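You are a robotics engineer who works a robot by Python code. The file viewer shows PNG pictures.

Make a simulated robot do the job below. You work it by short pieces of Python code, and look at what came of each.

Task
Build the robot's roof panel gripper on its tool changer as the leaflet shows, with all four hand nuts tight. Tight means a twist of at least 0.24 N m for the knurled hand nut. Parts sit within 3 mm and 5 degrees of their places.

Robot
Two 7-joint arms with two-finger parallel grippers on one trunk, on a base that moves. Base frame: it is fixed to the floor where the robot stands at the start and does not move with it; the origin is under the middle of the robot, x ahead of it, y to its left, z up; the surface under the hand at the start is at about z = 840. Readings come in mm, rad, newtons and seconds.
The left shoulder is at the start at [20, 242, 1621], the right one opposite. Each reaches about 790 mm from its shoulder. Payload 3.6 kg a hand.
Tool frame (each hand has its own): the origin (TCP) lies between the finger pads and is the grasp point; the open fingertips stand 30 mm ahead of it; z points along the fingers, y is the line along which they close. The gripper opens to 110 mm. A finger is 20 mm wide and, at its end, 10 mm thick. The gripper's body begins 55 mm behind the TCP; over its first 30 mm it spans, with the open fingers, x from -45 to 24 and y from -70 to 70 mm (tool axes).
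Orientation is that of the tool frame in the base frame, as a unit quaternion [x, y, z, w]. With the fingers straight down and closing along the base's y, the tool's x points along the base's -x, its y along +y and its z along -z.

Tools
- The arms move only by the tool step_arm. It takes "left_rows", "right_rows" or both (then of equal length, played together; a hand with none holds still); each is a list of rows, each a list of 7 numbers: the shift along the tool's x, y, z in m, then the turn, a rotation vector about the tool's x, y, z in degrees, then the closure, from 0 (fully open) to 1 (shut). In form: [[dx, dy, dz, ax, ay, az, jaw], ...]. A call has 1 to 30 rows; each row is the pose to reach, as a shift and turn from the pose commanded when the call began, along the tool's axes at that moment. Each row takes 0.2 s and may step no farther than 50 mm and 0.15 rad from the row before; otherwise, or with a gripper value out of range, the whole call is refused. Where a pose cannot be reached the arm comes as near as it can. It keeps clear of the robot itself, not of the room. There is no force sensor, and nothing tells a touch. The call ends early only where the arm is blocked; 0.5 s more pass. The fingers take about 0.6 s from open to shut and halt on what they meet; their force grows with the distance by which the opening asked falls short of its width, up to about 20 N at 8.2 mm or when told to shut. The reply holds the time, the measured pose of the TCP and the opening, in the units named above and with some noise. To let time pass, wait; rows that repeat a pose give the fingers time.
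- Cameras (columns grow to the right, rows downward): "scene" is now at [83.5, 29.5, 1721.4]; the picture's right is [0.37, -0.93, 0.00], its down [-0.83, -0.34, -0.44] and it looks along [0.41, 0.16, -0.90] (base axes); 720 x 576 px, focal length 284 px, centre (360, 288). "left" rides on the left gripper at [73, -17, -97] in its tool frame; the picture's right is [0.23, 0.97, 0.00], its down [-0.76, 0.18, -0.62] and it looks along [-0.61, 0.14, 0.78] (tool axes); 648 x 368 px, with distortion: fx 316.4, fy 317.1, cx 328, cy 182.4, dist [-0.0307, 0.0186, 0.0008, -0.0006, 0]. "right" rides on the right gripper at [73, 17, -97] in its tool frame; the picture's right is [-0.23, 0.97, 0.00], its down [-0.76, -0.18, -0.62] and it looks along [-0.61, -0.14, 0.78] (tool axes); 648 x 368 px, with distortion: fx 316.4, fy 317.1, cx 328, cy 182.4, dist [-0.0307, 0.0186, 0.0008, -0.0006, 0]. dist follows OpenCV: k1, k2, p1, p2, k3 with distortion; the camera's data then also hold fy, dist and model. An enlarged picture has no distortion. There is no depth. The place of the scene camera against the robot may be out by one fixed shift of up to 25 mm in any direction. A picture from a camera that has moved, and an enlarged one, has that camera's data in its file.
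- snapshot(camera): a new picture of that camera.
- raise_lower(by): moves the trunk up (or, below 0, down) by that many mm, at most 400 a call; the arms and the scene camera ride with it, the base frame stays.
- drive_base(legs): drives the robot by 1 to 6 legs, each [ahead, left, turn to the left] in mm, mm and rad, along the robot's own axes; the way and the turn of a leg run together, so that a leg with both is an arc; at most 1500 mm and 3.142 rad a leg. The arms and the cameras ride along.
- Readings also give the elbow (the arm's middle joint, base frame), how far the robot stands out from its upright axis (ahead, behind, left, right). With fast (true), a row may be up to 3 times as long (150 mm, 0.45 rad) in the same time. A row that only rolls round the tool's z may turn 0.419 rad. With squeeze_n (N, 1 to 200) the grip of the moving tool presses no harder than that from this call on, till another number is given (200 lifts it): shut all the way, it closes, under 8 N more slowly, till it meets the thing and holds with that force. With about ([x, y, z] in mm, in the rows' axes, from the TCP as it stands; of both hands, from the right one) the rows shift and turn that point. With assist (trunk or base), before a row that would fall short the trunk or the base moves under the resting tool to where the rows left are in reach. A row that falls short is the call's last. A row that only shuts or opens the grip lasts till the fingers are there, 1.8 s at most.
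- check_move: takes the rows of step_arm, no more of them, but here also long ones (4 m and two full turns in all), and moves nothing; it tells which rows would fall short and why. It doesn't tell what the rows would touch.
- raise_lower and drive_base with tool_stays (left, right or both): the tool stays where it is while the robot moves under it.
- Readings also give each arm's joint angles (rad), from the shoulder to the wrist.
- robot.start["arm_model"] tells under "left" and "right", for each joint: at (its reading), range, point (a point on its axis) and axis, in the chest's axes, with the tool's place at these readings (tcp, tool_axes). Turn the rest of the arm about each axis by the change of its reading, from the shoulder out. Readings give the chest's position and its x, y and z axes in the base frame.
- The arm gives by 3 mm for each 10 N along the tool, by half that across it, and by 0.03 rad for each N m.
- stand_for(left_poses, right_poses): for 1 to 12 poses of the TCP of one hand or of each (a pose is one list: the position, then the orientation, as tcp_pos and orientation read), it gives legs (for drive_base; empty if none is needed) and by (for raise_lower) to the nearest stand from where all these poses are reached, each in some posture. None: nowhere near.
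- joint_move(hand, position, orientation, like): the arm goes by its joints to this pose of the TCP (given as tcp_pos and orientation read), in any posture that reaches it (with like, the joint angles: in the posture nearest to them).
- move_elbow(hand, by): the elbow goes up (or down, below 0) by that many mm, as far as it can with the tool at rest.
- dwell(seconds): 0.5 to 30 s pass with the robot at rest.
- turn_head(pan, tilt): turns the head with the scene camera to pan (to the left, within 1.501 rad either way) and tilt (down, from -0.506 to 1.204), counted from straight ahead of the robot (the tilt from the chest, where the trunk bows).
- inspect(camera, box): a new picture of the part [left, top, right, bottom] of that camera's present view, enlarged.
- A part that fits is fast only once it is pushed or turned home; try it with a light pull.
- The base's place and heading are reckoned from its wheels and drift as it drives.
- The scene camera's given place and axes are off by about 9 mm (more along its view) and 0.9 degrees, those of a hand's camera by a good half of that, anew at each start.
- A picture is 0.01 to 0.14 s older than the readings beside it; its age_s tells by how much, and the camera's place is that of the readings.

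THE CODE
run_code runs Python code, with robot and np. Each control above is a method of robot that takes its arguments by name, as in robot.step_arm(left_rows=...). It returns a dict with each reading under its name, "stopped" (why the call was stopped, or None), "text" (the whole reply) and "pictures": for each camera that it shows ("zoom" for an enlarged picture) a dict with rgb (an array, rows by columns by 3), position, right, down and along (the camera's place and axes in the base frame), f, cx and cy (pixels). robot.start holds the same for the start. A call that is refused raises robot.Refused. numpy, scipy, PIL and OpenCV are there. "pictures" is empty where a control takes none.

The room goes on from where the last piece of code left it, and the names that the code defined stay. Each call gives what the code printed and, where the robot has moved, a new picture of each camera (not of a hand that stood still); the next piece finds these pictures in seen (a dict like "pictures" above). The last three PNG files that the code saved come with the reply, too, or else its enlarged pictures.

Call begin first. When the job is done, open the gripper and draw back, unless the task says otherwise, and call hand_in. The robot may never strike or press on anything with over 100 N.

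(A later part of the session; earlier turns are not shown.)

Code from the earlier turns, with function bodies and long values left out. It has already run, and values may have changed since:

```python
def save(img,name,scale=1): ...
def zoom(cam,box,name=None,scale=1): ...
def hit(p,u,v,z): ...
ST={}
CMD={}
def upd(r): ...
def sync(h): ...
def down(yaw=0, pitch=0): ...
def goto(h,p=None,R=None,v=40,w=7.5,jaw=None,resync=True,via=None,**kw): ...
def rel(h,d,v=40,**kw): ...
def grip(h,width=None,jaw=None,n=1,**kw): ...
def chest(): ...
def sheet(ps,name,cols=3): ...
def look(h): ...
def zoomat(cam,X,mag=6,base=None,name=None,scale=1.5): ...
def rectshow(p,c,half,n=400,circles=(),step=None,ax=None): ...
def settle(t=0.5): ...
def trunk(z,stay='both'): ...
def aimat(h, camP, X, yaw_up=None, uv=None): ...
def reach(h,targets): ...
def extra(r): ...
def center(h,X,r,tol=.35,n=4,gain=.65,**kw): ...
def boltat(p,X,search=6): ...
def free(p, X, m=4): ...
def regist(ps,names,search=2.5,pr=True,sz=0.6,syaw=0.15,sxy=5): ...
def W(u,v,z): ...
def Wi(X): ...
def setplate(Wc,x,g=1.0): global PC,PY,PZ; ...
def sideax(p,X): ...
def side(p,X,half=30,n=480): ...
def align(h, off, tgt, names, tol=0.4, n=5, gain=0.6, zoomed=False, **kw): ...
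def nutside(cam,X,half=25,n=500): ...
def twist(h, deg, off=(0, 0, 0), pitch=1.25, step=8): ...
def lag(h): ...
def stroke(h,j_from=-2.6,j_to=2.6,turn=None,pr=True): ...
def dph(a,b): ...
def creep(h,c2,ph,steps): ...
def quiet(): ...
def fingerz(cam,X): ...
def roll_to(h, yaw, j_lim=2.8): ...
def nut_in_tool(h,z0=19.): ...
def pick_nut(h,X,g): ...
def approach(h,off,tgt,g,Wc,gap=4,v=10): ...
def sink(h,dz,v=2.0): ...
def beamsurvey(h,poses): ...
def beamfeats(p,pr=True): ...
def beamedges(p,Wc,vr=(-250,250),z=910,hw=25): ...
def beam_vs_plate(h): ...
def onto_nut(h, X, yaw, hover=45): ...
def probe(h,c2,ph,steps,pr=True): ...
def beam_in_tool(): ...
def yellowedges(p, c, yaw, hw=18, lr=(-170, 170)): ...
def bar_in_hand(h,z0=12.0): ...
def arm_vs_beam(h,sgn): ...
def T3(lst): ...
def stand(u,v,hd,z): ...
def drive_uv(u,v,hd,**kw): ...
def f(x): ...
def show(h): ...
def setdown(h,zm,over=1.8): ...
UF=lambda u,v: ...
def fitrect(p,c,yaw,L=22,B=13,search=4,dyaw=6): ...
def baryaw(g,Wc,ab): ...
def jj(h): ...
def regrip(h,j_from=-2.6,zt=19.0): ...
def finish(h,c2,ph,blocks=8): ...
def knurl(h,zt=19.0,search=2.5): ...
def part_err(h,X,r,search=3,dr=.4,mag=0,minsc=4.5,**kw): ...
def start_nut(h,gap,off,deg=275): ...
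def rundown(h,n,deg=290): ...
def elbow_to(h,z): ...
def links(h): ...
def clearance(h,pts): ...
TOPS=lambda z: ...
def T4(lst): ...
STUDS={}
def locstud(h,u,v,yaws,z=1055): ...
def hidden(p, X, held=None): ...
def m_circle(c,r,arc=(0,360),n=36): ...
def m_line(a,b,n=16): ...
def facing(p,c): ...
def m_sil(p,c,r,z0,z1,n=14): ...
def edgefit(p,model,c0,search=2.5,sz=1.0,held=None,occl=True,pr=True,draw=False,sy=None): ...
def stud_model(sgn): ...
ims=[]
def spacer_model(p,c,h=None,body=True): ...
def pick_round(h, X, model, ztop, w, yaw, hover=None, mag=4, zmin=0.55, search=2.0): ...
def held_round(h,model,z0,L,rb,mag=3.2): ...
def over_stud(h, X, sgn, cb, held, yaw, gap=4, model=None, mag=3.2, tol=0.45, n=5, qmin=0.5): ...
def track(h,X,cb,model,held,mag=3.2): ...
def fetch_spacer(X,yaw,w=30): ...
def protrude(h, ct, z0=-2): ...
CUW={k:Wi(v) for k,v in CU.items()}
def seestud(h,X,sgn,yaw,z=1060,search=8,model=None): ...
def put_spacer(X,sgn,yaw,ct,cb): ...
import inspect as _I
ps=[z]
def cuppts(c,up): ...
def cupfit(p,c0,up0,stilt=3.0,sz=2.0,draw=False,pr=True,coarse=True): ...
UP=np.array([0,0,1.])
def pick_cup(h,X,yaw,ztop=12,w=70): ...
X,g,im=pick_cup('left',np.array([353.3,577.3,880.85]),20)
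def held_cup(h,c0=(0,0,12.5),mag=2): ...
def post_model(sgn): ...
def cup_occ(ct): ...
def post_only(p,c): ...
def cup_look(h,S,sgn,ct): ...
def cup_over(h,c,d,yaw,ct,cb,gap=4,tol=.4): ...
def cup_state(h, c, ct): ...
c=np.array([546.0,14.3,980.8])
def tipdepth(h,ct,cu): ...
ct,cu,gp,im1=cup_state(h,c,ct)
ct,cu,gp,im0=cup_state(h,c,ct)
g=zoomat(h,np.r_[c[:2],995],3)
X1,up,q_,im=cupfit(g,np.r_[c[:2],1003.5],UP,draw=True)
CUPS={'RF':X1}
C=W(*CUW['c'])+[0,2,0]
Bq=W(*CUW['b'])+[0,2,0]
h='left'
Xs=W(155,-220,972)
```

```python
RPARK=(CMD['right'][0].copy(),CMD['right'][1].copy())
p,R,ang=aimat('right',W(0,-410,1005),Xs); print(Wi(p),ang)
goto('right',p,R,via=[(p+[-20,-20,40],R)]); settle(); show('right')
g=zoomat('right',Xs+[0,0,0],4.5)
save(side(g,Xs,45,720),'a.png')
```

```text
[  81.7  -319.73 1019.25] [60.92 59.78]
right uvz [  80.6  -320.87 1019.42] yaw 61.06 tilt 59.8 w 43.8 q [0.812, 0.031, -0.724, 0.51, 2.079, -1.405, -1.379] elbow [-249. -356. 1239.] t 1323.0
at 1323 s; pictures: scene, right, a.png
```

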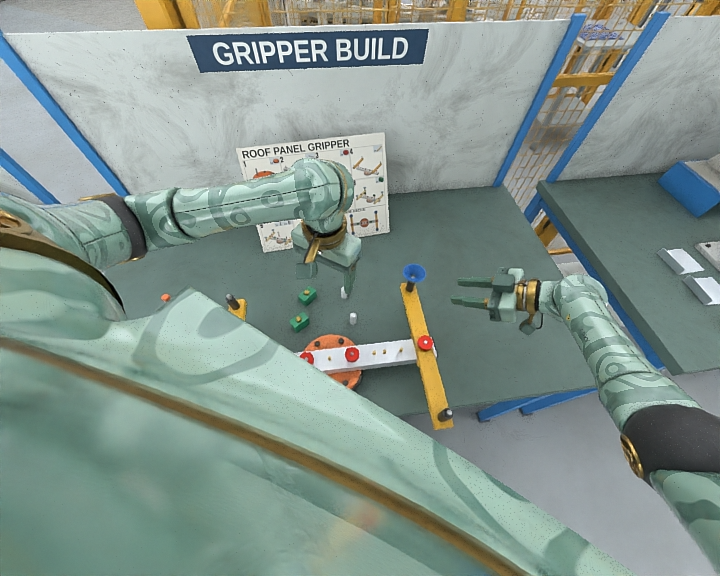

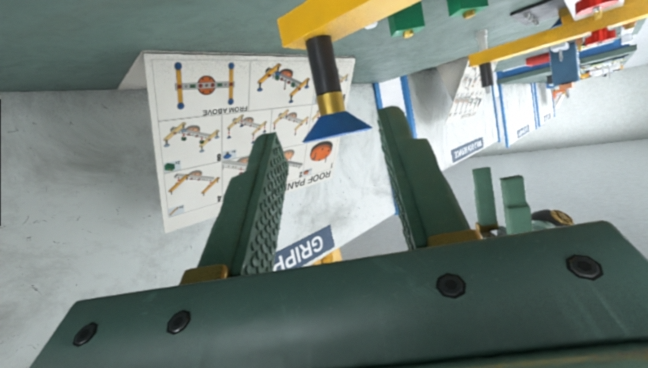

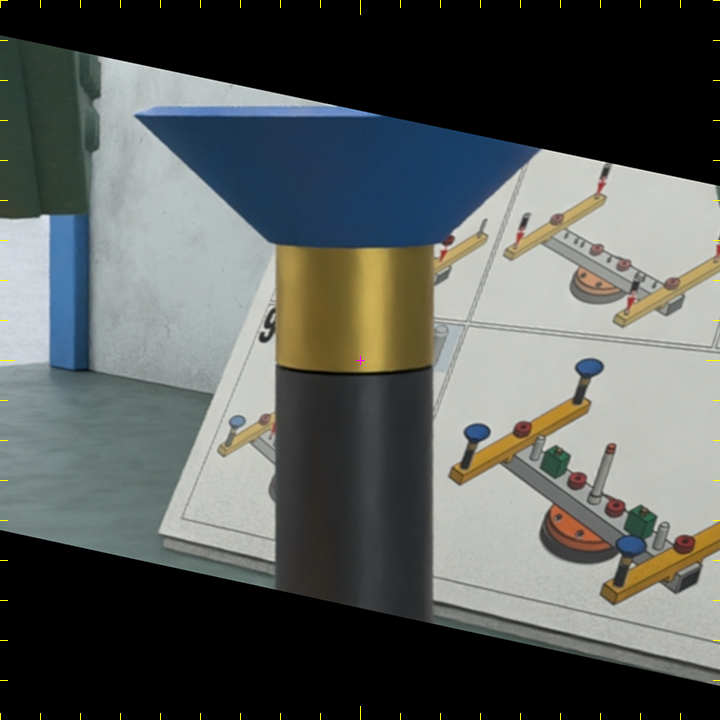

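```python
z1=zoom('right',[150,45,258,106]); z2=zoom('right',[240,45,348,106+0])
z1=zoom('right',[150,52,258,113]); z2=zoom('right',[240,52,348,113])
sheet([z1['rgb'][::-1,::-1],z2['rgb'][::-1,::-1]],'a.png',2)
CUPH=32.6
goto('right',RPARK[0],RPARK[1],via=[(p+[-20,-20,40],R)],resync=False); show('right')
```

```text
right uvz [-335.33 -603.42 1066.42] yaw -40.86 tilt 0.1 w 43.8 q [0.522, 1.314, -0.904, 1.67, 1.709, -1.452, 0.862] elbow [-575. -482. 1363.] t 1327.8
at 1328 s; pictures: scene, right, a.png
```

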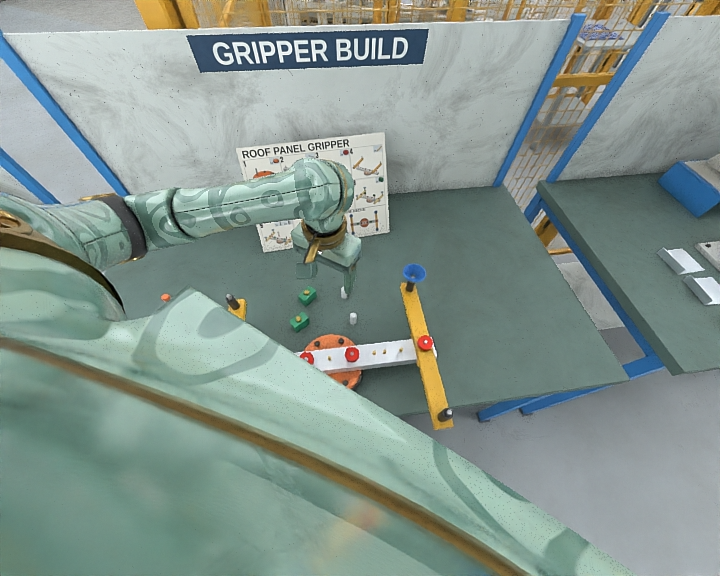

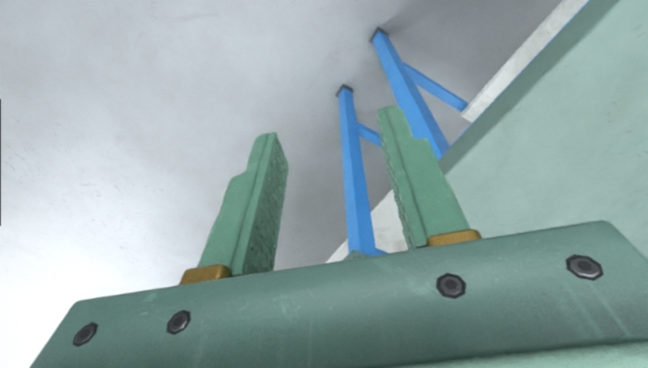

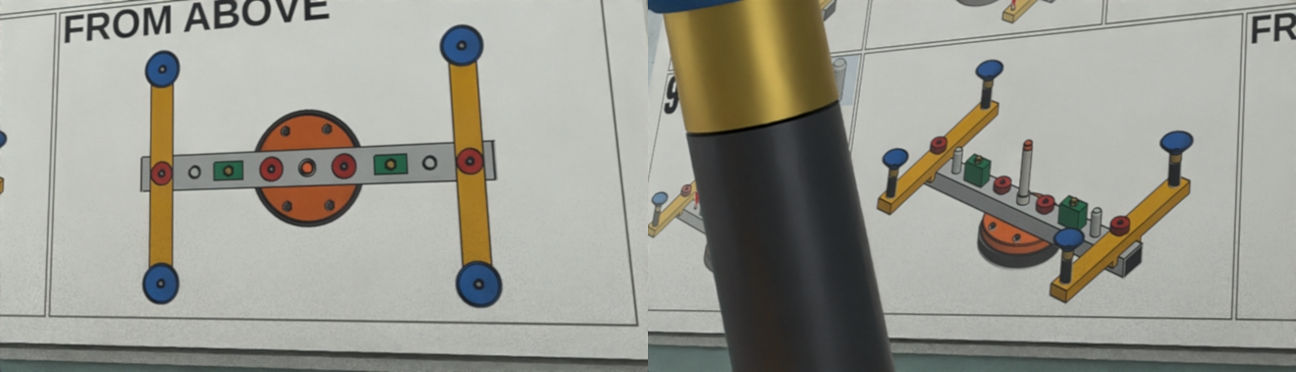

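```python
h='left'
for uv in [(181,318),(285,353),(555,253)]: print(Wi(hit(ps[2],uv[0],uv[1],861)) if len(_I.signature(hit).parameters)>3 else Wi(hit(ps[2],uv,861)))
goto(h,np.r_[Bq[:2],1000],down(5),resync=False,via=[(W(90,230,1100),down(-10)),(np.r_[Bq[:2],1060],down(5))]); settle(); show(h)
g=look(h)
save(rectshow(g,np.r_[Bq[:2],861],100,800),'a.png')
```

```text
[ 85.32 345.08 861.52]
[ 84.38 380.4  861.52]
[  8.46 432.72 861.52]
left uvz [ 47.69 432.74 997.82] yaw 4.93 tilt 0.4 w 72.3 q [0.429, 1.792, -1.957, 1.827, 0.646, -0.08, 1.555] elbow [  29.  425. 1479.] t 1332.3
at 1332 s; pictures: scene, left, a.png
```

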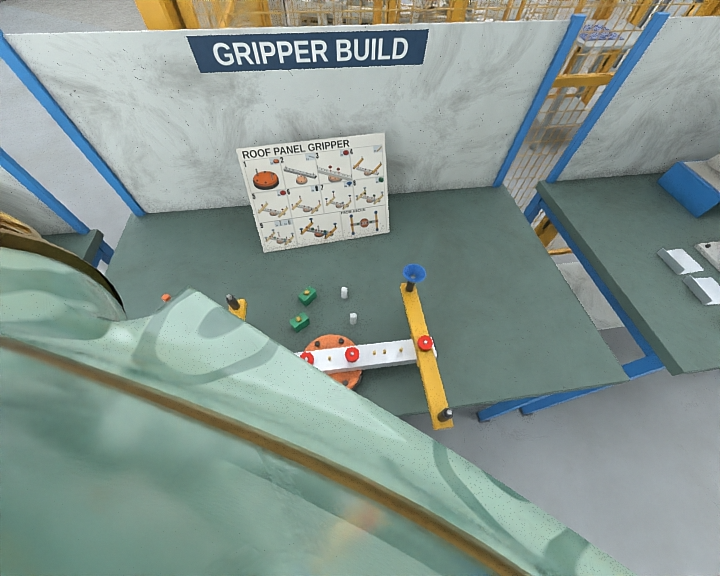

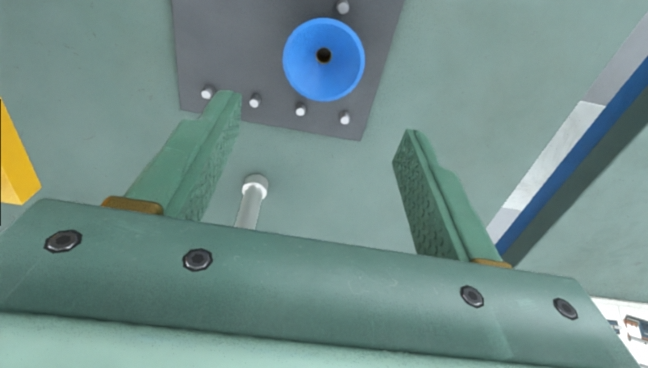

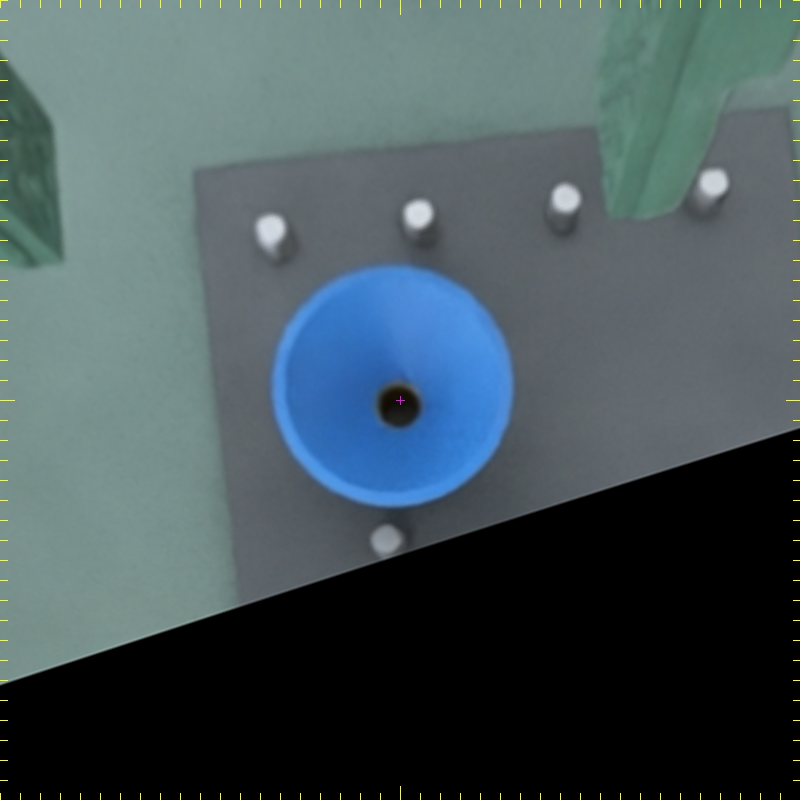

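```python
h='left'
elbow_to(h,1420); show(h)
X,g,im=pick_cup(h,np.r_[Bq[:2],880.5],5); show(h)
assert np.linalg.norm((X-g['T'][0])[:2])<1.5
grip(h,jaw=1.0); rel(h,[0,0,18],v=4); rel(h,[0,0,25],v=10); settle(); ct,cu,cb,im1=held_cup(h)
sheet([im,im1],'a.png',2)
```

```text
elbow None [] [-123.22  478.83 1417.82]
left uvz [ 46.78 432.72 998.52] yaw 4.93 tilt 0.4 w 72.3 q [1.562, 2.239, -2.485, 1.841, 1.445, -0.792, 0.635] elbow [-123.  479. 1418.] t 1335.0
cupfit top [377.73 651.77 881.57] lean deg [-0.07 -0.04] bottom [377.77 651.79 848.97] q 0.82 med 0.047
NOTE ['left hand out of reach, approached as far as the arm can: row 6 (row 6: joint 2, 3 at its end (1 is at the shoulder); short by 7.0 mm and 0.0 rad)']
STOPPED None off by 10.2 0.5
Traceback (most recent call last):
  File "code163", line 3, in <module>
    X,g,im=pick_cup(h,np.r_[Bq[:2],880.5],5); show(h)
           ~~~~~~~~^^^^^^^^^^^^^^^^^^^^^^^^^
  File "code150", line 36, in pick_cup
    recmd(h,g,.8); grip(h,w); goto(h,[X[0],X[1],X[2]+38],down(yaw),resync=False,v=18); settle()
                              ~~~~^^^^^^^^^^^^^^^^^^^^^^^^^^^^^^^^^^^^^^^^^^^^^^^^^^^
  File "code5", line 66, in goto
    return play(h,poses,jaw,**kw)
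  File "code41", line 22, in play
    raise RuntimeError('move did not end as planned')
RuntimeError: move did not end as planned
at 1338 s; pictures: scene, left, 2012_zoom.png
```

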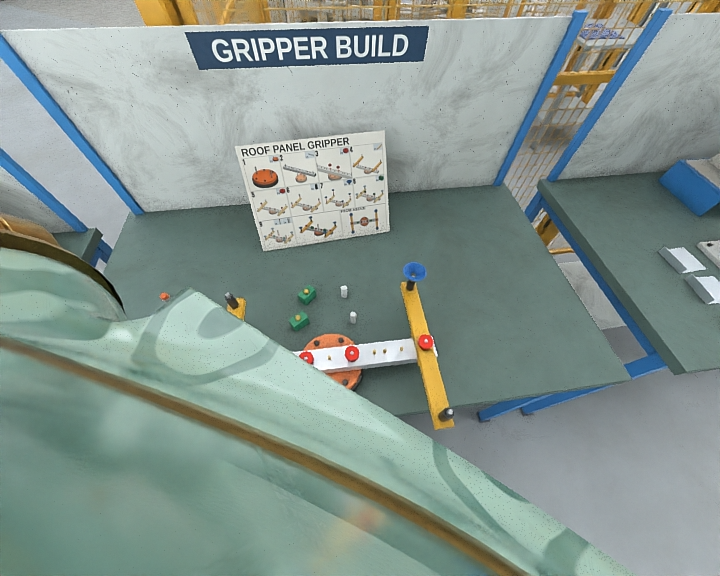

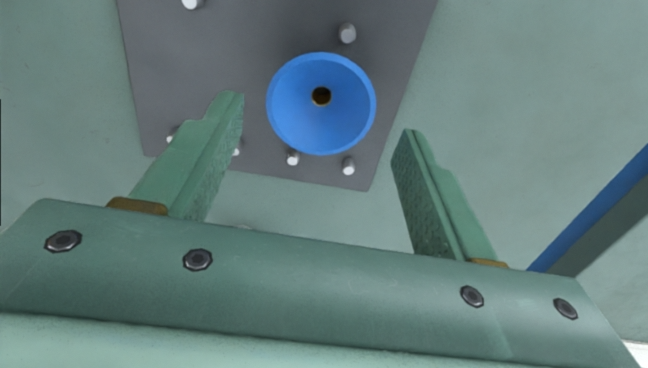

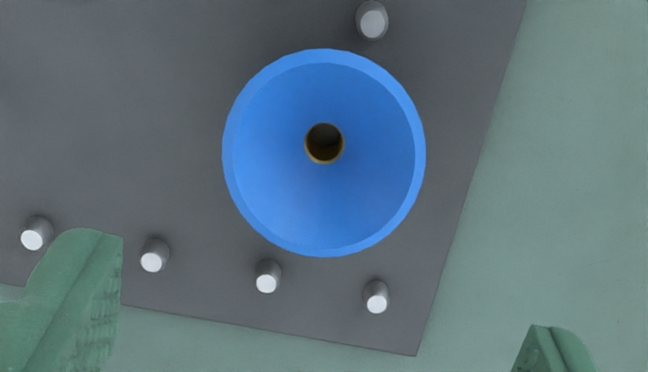

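```python
h='left'
show(h)
goto(h,np.r_[Bq[:2],1000],down(5)); settle(); show(h)
r=upd(robot.move_elbow(hand=h,by=120.)); print(r['stopped'],extra(r)); settle(); sync(h); show(h)
print(reach(h,[(np.r_[Bq[:2],950],down(5)),(np.r_[Bq[:2],890],down(5))]))
```

```text
left uvz [ 48.22 434.2  929.62] yaw 4.93 tilt 0.5 w 70.2 q [2.101, 2.546, -2.564, 1.618, 1.34, -1.152, 0.442] elbow [-183.  441. 1295.] t 1338.2
left uvz [ 44.89 430.57 997.22] yaw 4.81 tilt 0.3 w 70.2 q [1.747, 2.402, -2.454, 1.852, 1.44, -1.038, 0.604] elbow [-168.  475. 1378.] t 1339.7
None ['left hand out of reach, approached as far as the arm can: row 1']
left uvz [ 44.74 431.19 998.02] yaw 4.93 tilt 0.4 w 70.2 q [0.648, 1.838, -2.119, 1.852, 0.972, -0.138, 1.204] elbow [  17.  439. 1475.] t 1342.1
every row is in reach
at 1342 s; pictures: scene, left
```

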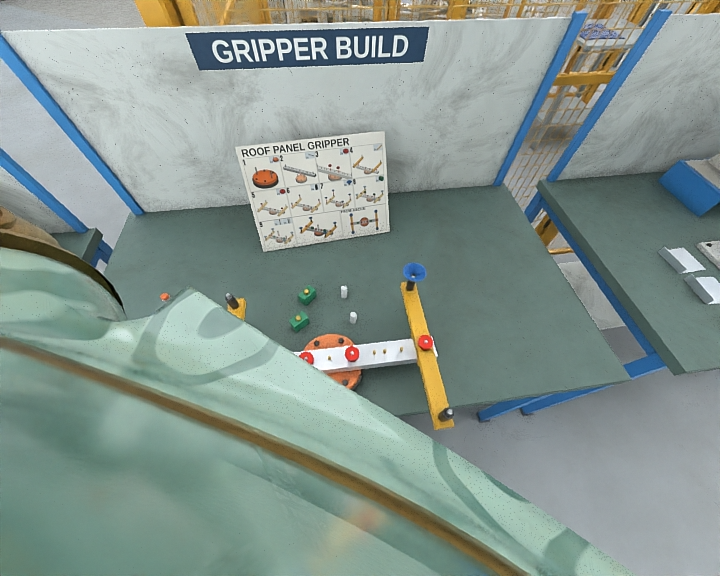

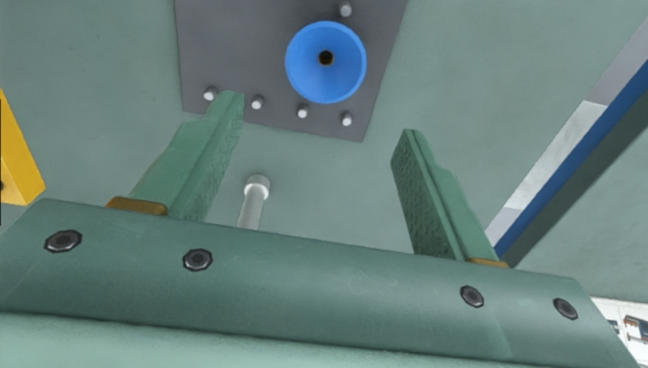

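```python
h='left'
X,g,im=pick_cup(h,np.array([377.7,651.8,880.8]),5); show(h); save(im,'a.png')
```

```text
cupfit top [377.25 651.96 881.45] lean deg [-0.08  0.02] bottom [377.29 651.94 848.85] q 0.86 med 0.052
cupfit top [377.6  652.16 879.48] lean deg [-0.01  0.16] bottom [377.61 652.07 846.88] q 0.91 med 0.042
in tool [-0.55 -1.46 38.55]
cupfit top [377.78 651.89 880.1 ] lean deg [-0.04  0.1 ] bottom [377.81 651.83 847.5 ] q 0.89 med 0.044
in tool [-0.59 -0.42 38.2 ]
cupfit top [378.06 651.86 879.55] lean deg [0.01 0.01] bottom [378.05 651.85 846.95] q 0.91 med 0.041
in tool [ 0.28 -0.8  12.29]
left uvz [ 46.19 432.87 892.22] yaw 4.93 tilt 0.5 w 70.2 q [0.003, 1.51, -1.62, 1.562, -0.738, -0.091, 3.03] elbow [  51.  406. 1373.] t 1349.7
at 1350 s; pictures: scene, left, a.png
```

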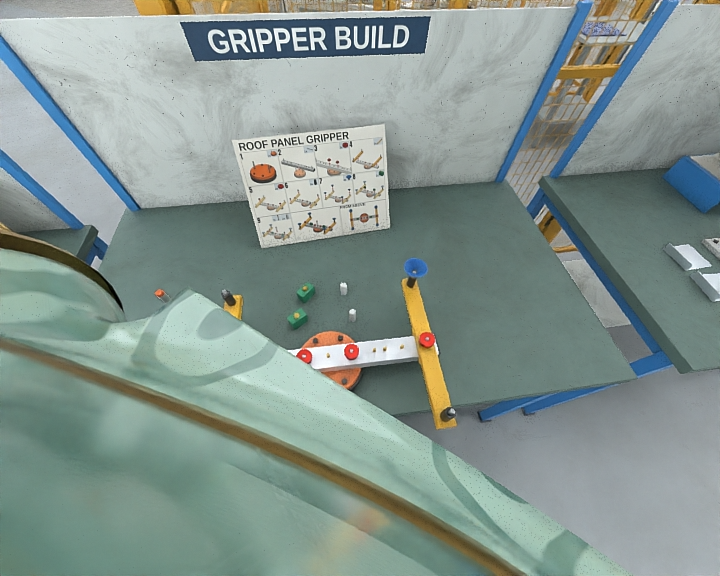

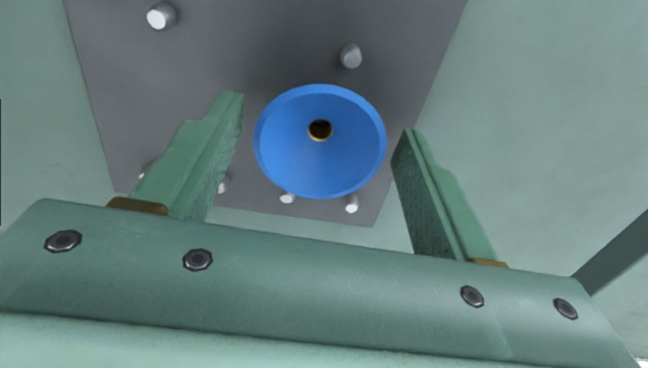

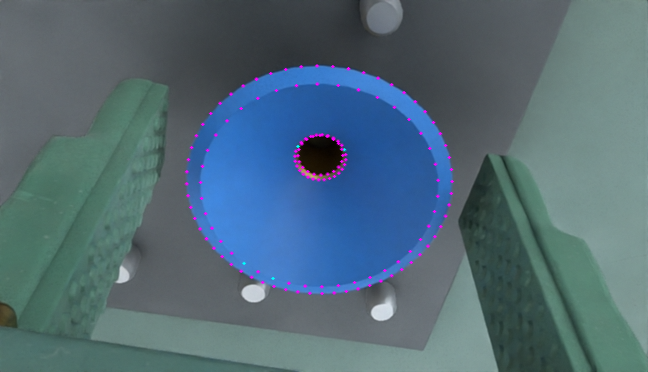

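```python
h='left'
print(ST['chest position'])
grip(h,jaw=1.0); rel(h,[0,0,18],v=4); rel(h,[0,0,25],v=10); settle(); ct,cu,cb,im1=held_cup(h); show(h)
S=STUDS['RN']
print(ST['chest position'])
print(reach(h,[(np.r_[CMD[h][0][:2],1095],down(5)),(W(90,230,1100),down(-10)),(W(30,-60,1100),down(-60)),(np.r_[S[:2],1095],down(-140)),(np.r_[S[:2],1010],down(-140))]))
save(im1,'a.png')
```

```text
[67.7, 180.7, 1417.8]
cupfit top [ 0.33 -0.17 12.01] lean deg [0.24 0.54] bottom [ 0.19 -0.48 44.6 ] q 0.87 med 0.050
   w 54.7
left uvz [ 45.44 432.23 935.12] yaw 4.93 tilt 0.4 w 54.7 q [-0.023, 1.648, -1.595, 1.712, -0.679, -0.103, 2.971] elbow [  53.  411. 1417.] t 1353.6
[67.7, 180.7, 1417.8]
every row is in reach
at 1354 s; pictures: scene, left, a.png
```

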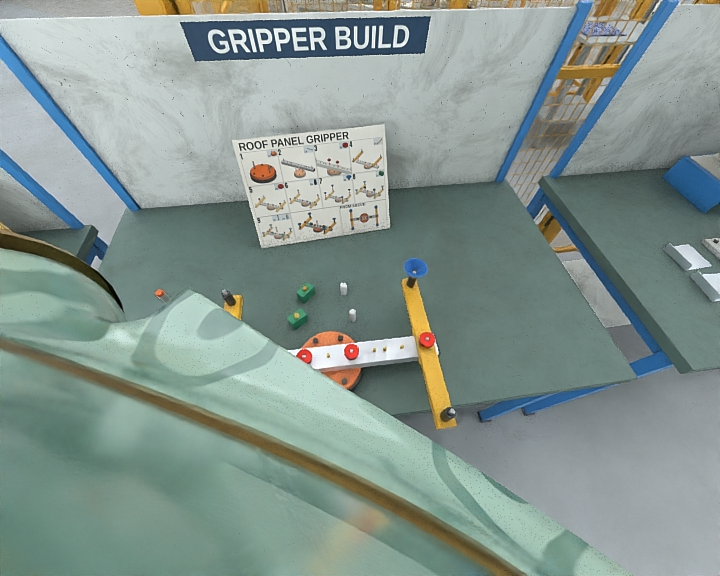

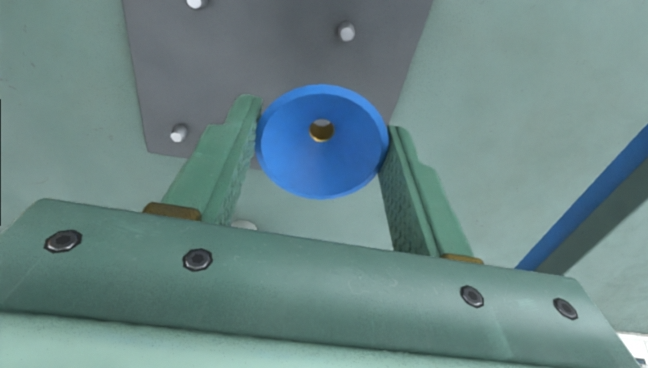

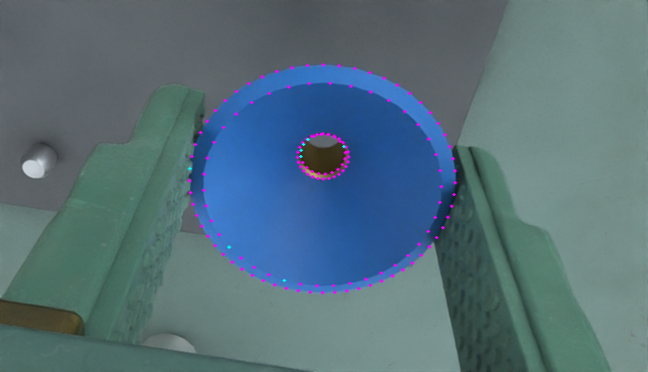

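```python
h='left'
goto(h,np.r_[CMD[h][0][:2],1065],None,resync=False,v=25)
trunk(1455,stay=None); show(h); show('right')
print(reach(h,[(W(90,230,1100),down(-10)),(W(30,-60,1100),down(-60)),(np.r_[S[:2],1095],down(-140)),(np.r_[S[:2],1010],down(-140))]))
goto(h,W(90,230,1100),down(-10),v=35); show(h)
goto(h,W(30,-60,1100),down(-60),resync=False,v=35); show(h)
goto(h,np.r_[S[:2],1095],down(-140),resync=False,v=35); settle(); show(h)
ct,cu,cb,_=held_cup(h,ct)
c,d,im0=cup_look(h,S,-1,ct); print(ST['chest position']); save(im0,'a.png')
```

```text
trunk None [65.0, 180.3, 1454.1]
left uvz [  46.64  431.12 1099.62] yaw 4.93 tilt 0.5 w 54.7 q [0.099, 2.07, -1.674, 2.046, -0.255, 0.021, 2.438] elbow [  25.  402. 1578.] t 1357.1
right uvz [-336.78 -603.89 1102.42] yaw -40.86 tilt 0.1 w 43.8 q [0.559, 1.356, -0.904, 1.714, 1.761, -1.497, 0.887] elbow [-585. -480. 1389.] t 1357.1
every row is in reach
left uvz [  89.71  230.76 1098.82] yaw -10.10 tilt 0.2 w 54.7 q [-0.785, 2.302, -0.574, 2.328, 0.258, -0.316, 2.484] elbow [ 133.  259. 1575.] t 1358.9
left uvz [  28.88  -60.52 1099.32] yaw -60.00 tilt 0.2 w 54.7 q [0.529, 0.691, -0.976, 2.187, 1.662, -2.281, 1.524] elbow [  79.  221. 1242.] t 1363.1
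left uvz [-155.76 -220.11 1096.52] yaw -140.12 tilt 0.2 w 54.7 q [0.682, -0.012, -1.326, 1.784, 1.625, -2.436, 0.6] elbow [  -5.   17. 1215.] t 1366.5
cupfit top [ 0.15 -0.16 12.12] lean deg [0.24 0.59] bottom [ 0.02 -0.49 44.72] q 0.87 med 0.056
   w 54.7
edgefit [236.43 -14.03 981.46] inliers 131/136 med 0.041
tip off spacer [ 0.35 -0.44  0.  ] sc 5.8
[64.9, 180.1, 1454.3]
at 1367 s; pictures: scene, right, left, a.png
```

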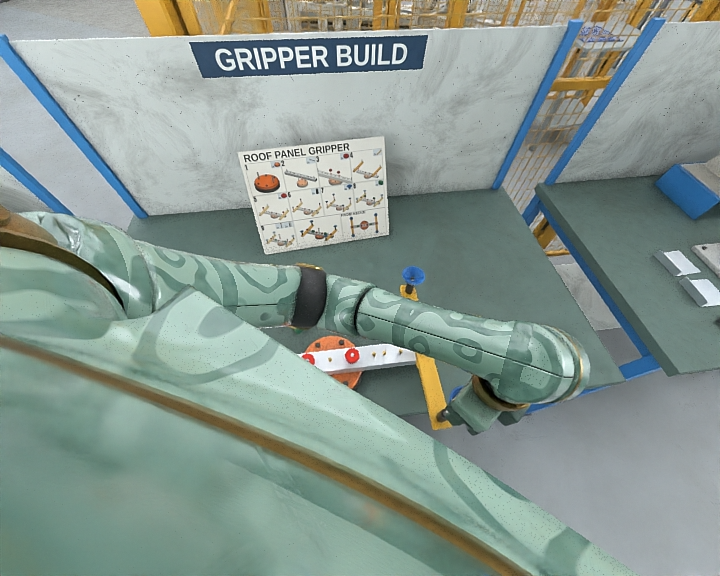

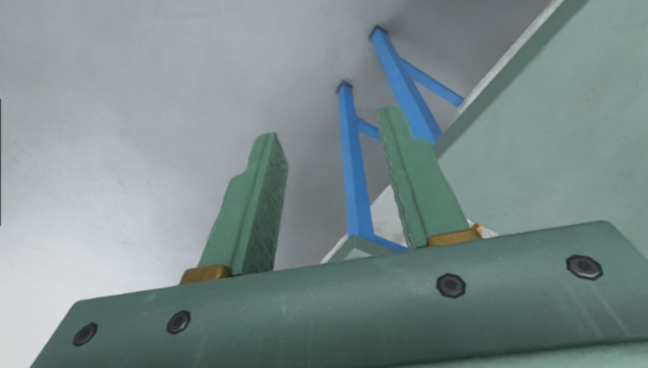

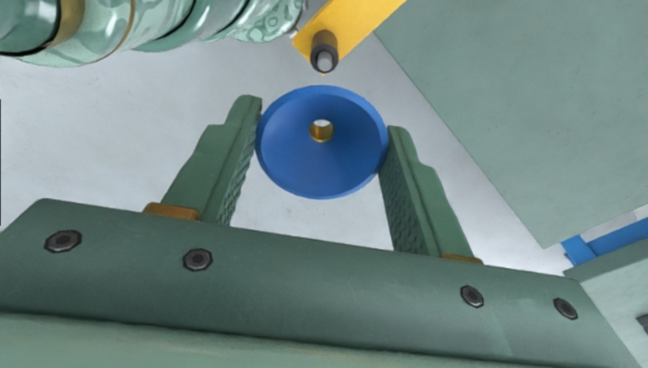

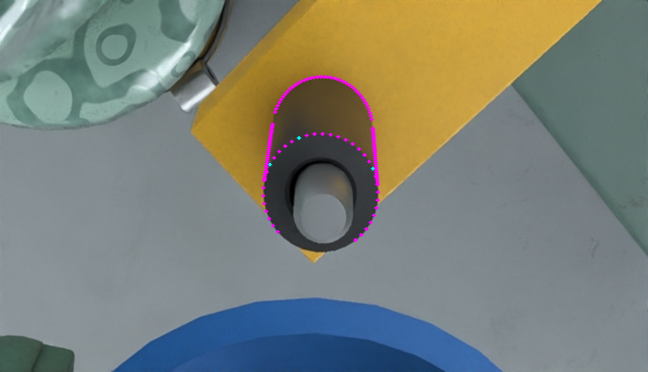

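```python
h='left'
c,e,im1=cup_over(h,c,d,-140,ct,cb,tol=.55); show(h)
assert np.linalg.norm(e[:2])<1
sink(h,-e[2]+5,1.5); ct,cu,gp,im0=cup_state(h,c,ct); _,i0=tipdepth(h,ct,cu)
sheet([im1,im0,i0],'a.png',2)
```

```text
edgefit [236.79 -13.49 981.24] inliers 105/111 med 0.037
edgefit [235.93 -13.82 981.73] inliers 63/63 med 0.031
  err [ 0.51 -0.03 -2.98] tilt [-1.47  0.3 ]
left uvz [-154.32 -219.74 1029.92] yaw -140.12 tilt 0.2 w 54.7 q [0.553, 0.0, -1.323, 1.642, 1.307, -2.192, 0.307] elbow [ -30.   40. 1191.] t 1370.9
asked 8.0 got 9.1 cmd-meas [ 0.91 -0.6   1.58]
cupfit top [ 0.18 -0.15 12.05] lean deg [-0.91  0.53] bottom [ 0.7  -0.45 44.65] q 0.87 med 0.057
   bottom over spacer [0.84 0.16 6.05] q 0.94 post [236.84 -14.3  981.44]
   tip below chamfer 9.6 (sc 10.3 11.9) -> in bore 6.4
at 1373 s; pictures: scene, left, a.png
```

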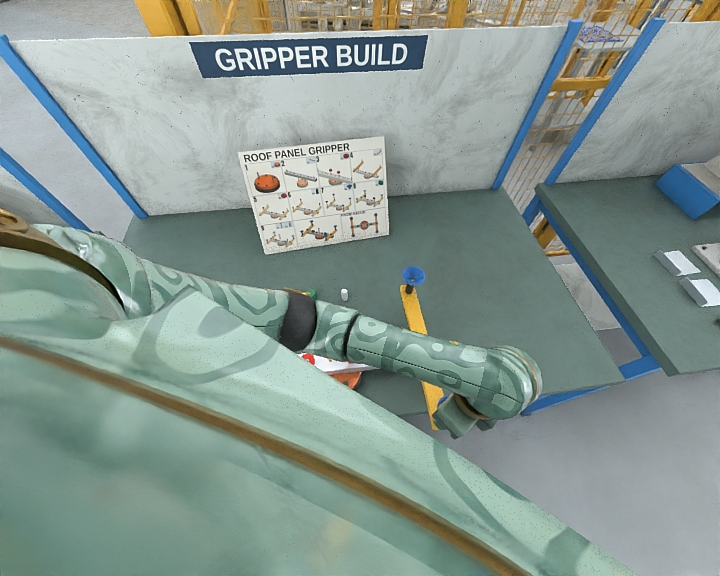

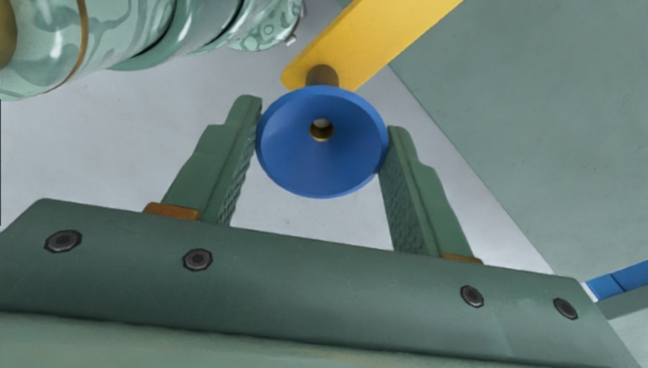

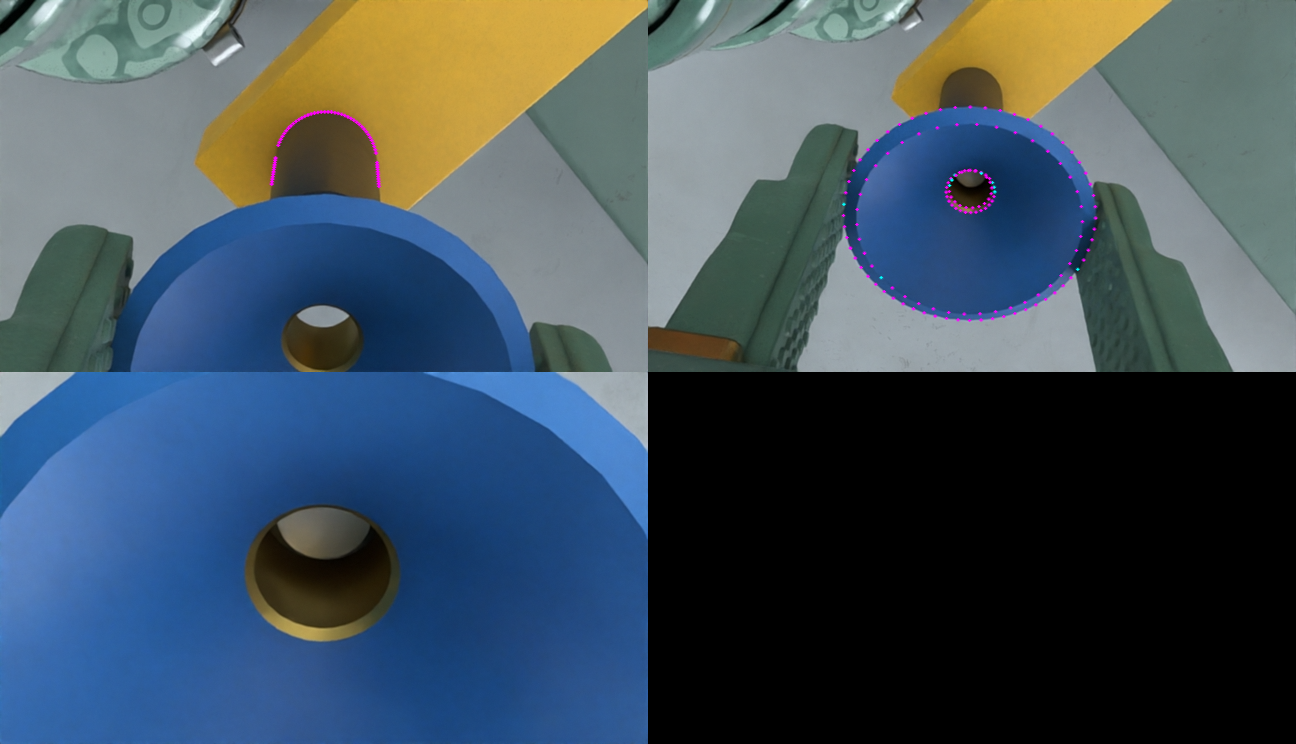

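```python
def press_cup(h,c,ct,cu,dep):
    # dep: the stud's depth in the bore now; 12.5 is home
    z0=CMD[h][0][2]-(12.5-dep)
    sink(h,12.5-dep+2,1.2); dep,i1=tipdepth(h,ct,cu)
    sink(h,2.5,1); ct,cu,gp,im=cup_state(h,c,ct); dep,i2=tipdepth(h,ct,cu); assert dep>11.9,'not home'
    sink(h,-4.5-4,1.5); d2,i3=tipdepth(h,ct,cu); assert d2>dep-.5,'came up'
    rel(h,[0,0,-4],v=1.5); grip(h,72); rel(h,[0,0,20],v=8); rel(h,[0,0,60],v=20); settle(); show(h)
    g=zoomat(h,np.r_[c[:2],995],3); X1,up,q_,im=cupfit(g,np.r_[c[:2],1004],UP,draw=True); print(Wi(X1))
    return X1,[i2,i3,im]
CUPS['RN'],ims=press_cup('left',c,ct,cu,6.4); sheet(ims,'a.png',2)
```

```text
asked 8.1 got 4.1 cmd-meas [-0.29 -2.6  -2.42]
   tip below chamfer 3.6 (sc 10.3 15.8) -> in bore 12.3
asked 2.5 got 0.1 cmd-meas [-0.19 -2.3  -4.82]
cupfit top [ 0.24 -0.18 11.93] lean deg [-0.4   0.28] bottom [ 0.47 -0.34 44.53] q 0.84 med 0.052
   bottom over spacer [1.1  0.41 1.28] q 1.00 post [237.24 -14.46 981.59]
   tip below chamfer 3.6 (sc 10.3 15.0) -> in bore 12.3
asked -8.5 got -2.2 cmd-meas [ 1.51 -1.6   1.48]
   tip below chamfer 8.1 (sc 10.9 13.5) -> in bore 7.8
Traceback (most recent call last):
  File "code169", line 10, in <module>
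    CUPS['RN'],ims=press_cup('left',c,ct,cu,6.4); sheet(ims,'a.png',2)
                   ~~~~~~~~~^^^^^^^^^^^^^^^^^^^^
  File "code169", line 6, in press_cup
    sink(h,-4.5-4,1.5); d2,i3=tipdepth(h,ct,cu); assert d2>dep-.5,'came up'
                                                        ^^^^^^^^^
AssertionError: came up
at 1379 s; pictures: scene, 2070_zoom.png, 2071_zoom.png, 2074_zoom.png
```

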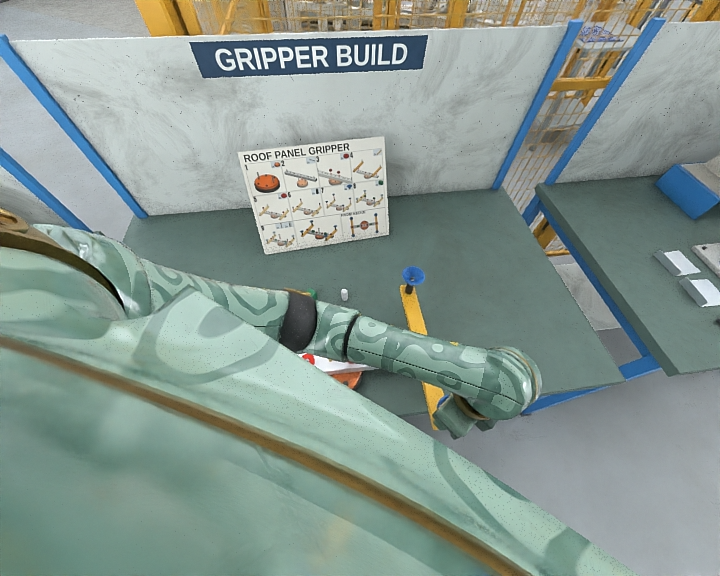

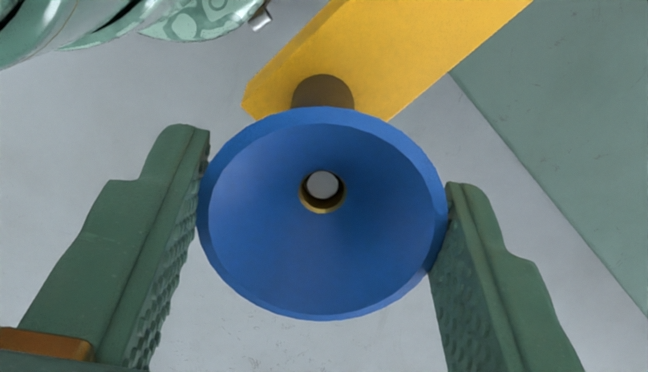

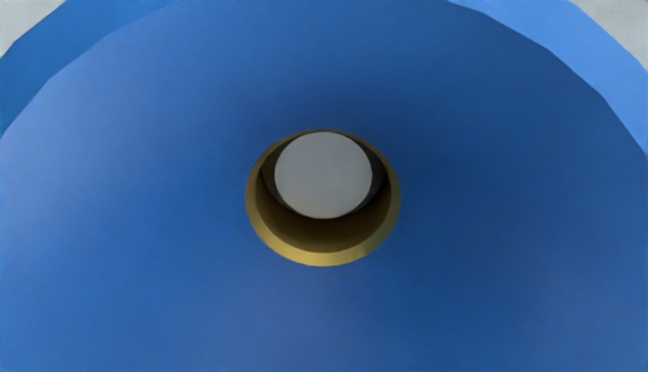

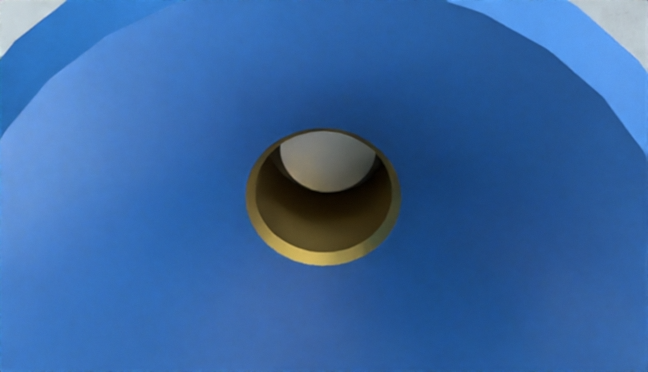

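```python
def avgpos(h,n=6):
    P=[]
    for i in range(n):
        g=look(h); P.append(g['T'][0])
    return np.mean(P,0)
def step_rec(h,dz,ct,cu):
    rel(h,[0,0,-dz],v=1); settle(); P=avgpos(h); print('cmd z %.1f'%CMD[h][0][2],'meas',P,'cmd-meas',CMD[h][0]-P,end=' '); return tipdepth(h,ct,cu)
h='left'
ct,cu,gp,im=cup_state(h,c,ct)
for dz in (0.01,1.5,1.5,1.5,1.5,1.5): step_rec(h,dz,ct,cu)
quiet()
```

```text
cupfit top [ 0.21 -0.16 11.99] lean deg [-0.47  0.27] bottom [ 0.48 -0.31 44.59] q 0.86 med 0.052
   bottom over spacer [0.74 0.53 5.31] q 0.98 post [236.34 -14.46 980.59]
cmd z 1019.8 meas [ 236.87  -14.48 1018.95] cmd-meas [ 1.94 -1.12  0.82]    tip below chamfer 8.1 (sc 10.6 13.1) -> in bore 7.8
cmd z 1018.3 meas [ 237.44  -14.59 1017.53] cmd-meas [ 1.37 -1.01  0.73]    tip below chamfer 5.2 (sc 10.8 13.8) -> in bore 10.8
cmd z 1016.8 meas [ 236.6   -14.55 1017.88] cmd-meas [ 2.21 -1.05 -1.11]    tip below chamfer 5.5 (sc 10.4 14.0) -> in bore 10.5
cmd z 1015.3 meas [ 236.93  -14.39 1015.  ] cmd-meas [ 1.88 -1.21  0.26]    tip below chamfer 3.6 (sc 10.4 15.8) -> in bore 12.3
cmd z 1013.8 meas [ 236.35  -14.62 1014.74] cmd-meas [ 2.45 -0.98 -0.97]    tip below chamfer 3.5 (sc 10.3 15.7) -> in bore 12.4
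cmd z 1012.3 meas [ 236.36  -14.6  1014.71] cmd-meas [ 2.45 -1.   -2.44]    tip below chamfer 3.5 (sc 9.7 14.9) -> in bore 12.5
at 1386 s; pictures: scene, left, a.png
```

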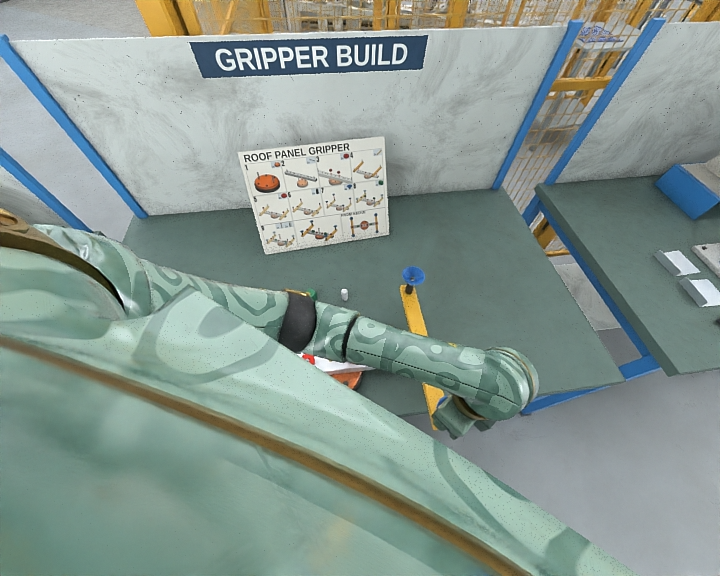

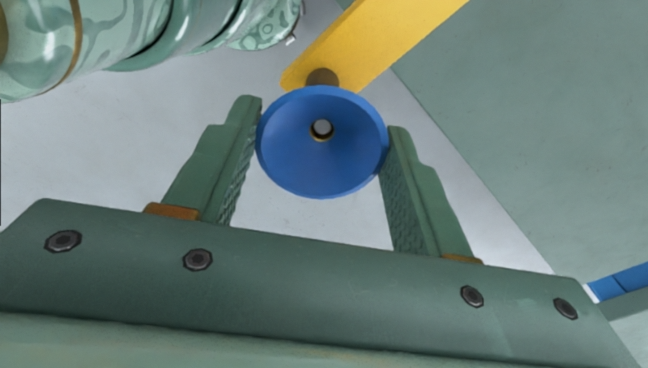

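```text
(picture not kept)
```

```python
h='left'
for dz in (3.5,-4.5,-1.5,-1.5,-1.5): 
    dep,_=step_rec(h,dz,ct,cu)
    if dep<11.5: break
ct,cu,gp,im=cup_state(h,c,ct)
quiet()
```

```text
cmd z 1008.8 meas [ 236.06  -14.67 1015.18] cmd-meas [ 2.75 -0.93 -6.41]    tip below chamfer 3.7 (sc 10.1 15.7) -> in bore 12.3
cmd z 1013.3 meas [ 236.63  -15.38 1015.32] cmd-meas [ 2.18 -0.22 -2.05]    tip below chamfer 3.7 (sc 9.9 15.3) -> in bore 12.3
cmd z 1014.8 meas [ 236.69  -14.73 1015.55] cmd-meas [ 2.12 -0.87 -0.78]    tip below chamfer 3.2 (sc 10.1 15.4) -> in bore 12.8
cmd z 1016.3 meas [ 236.68  -14.39 1017.06] cmd-meas [ 2.13 -1.21 -0.79]    tip below chamfer 4.3 (sc 10.0 13.8) -> in bore 11.7
cmd z 1017.8 meas [ 237.11  -15.39 1017.04] cmd-meas [ 1.7  -0.21  0.72]    tip below chamfer 6.0 (sc 10.3 14.2) -> in bore 9.9
cupfit top [ 0.28 -0.16 11.61] lean deg [-0.51  0.31] bottom [ 0.57 -0.34 44.21] q 0.87 med 0.052
   bottom over spacer [0.64 0.4  2.66] q 1.00 post [236.7  -15.17 981.68]
at 1394 s; pictures: scene, a.png
```

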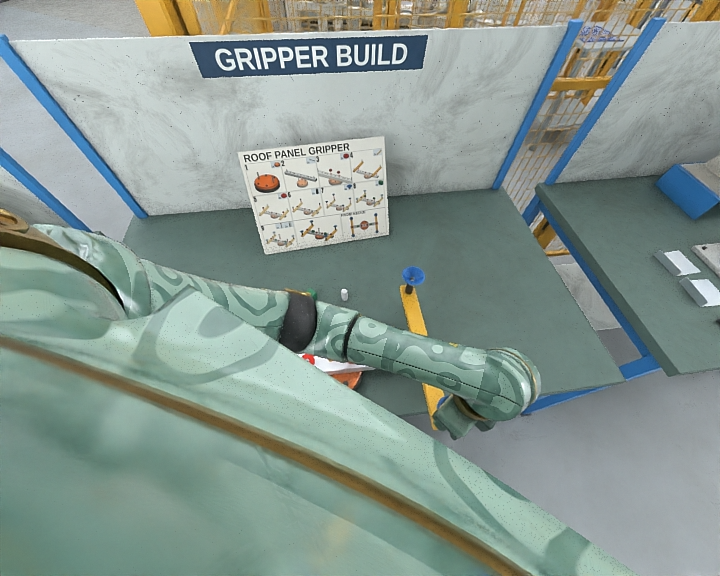

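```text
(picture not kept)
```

```python
h='left'
step_rec(h,5.5,ct,cu); rel(h,[0,0,2.5],v=1.5); grip(h,72); settle()
ct2,cu2,gp,im=cup_state(h,c,ct); tipdepth(h,ct2,cu2)
rel(h,[0,0,20],v=8); rel(h,[0,0,65],v=20); settle(); show(h)
g=zoomat(h,np.r_[c[:2],995],3); X1,up,q_,im=cupfit(g,np.r_[c[:2],1003],UP,draw=True); print(Wi(X1)); CUPS['RN']=X1
goto(h,np.r_[CUPS['RF'][:2],1095],down(-30),resync=False,via=[(W(0,-200,1105),down(-85))]); settle(); show(h)
X,g,im2=pick_cup(h,np.r_[CUPS['RF'][:2],1003.5],-30); show(h)
sheet([im,im2],'a.png',2)
```

```text
cmd z 1012.3 meas [ 236.4   -15.72 1014.91] cmd-meas [ 2.41  0.12 -2.64]    tip below chamfer 4.2 (sc 9.8 14.7) -> in bore 11.8
cupfit top [ 1.15  0.01 11.21] lean deg [-0.1  -0.04] bottom [ 1.21  0.04 43.81] q 0.93 med 0.052
   bottom over spacer [1.01 0.78 1.24] q 1.00 post [236.11 -14.55 981.21]
   tip below chamfer 2.6 (sc 10.7 15.5) -> in bore 13.3
left uvz [-152.99 -219.45 1100.92] yaw -140.12 tilt 0.1 w 71.6 q [0.682, -0.009, -1.314, 1.796, 1.646, -2.461, 0.614] elbow [  -5.   19. 1218.] t 1400.9
cupfit top [ 237.51  -13.74 1005.18] lean deg [-0.07 -0.06] bottom [237.55 -13.71 972.58] q 0.88 med 0.044
[-153.15 -217.98 1005.7 ]
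left uvz [ 154.26 -216.54 1095.02] yaw -30.02 tilt 0.0 w 71.6 q [0.864, 0.276, -0.915, 1.304, 1.52, -2.117, 1.522] elbow [  84.   64. 1266.] t 1405.5
cupfit top [ 544.95   13.35 1005.05] lean deg [ 0.01 -0.02] bottom [544.95  13.35 972.45] q 0.89 med 0.050
cupfit top [ 544.55   13.69 1005.25] lean deg [-0.08  0.05] bottom [544.59  13.66 972.65] q 0.84 med 0.041
in tool [-0.43 -0.12 38.08]
cupfit top [ 544.87   13.64 1003.24] lean deg [-0.08 -0.03] bottom [544.92  13.66 970.64] q 0.89 med 0.049
in tool [ 0.42  0.47 13.33]
left uvz [ 155.59 -218.46 1016.72] yaw -30.02 tilt 0.1 w 69.9 q [0.801, 0.204, -0.939, 1.072, 1.293, -1.826, 1.276] elbow [  64.   54. 1249.] t 1410.3
at 1410 s; pictures: scene, left, a.png
```

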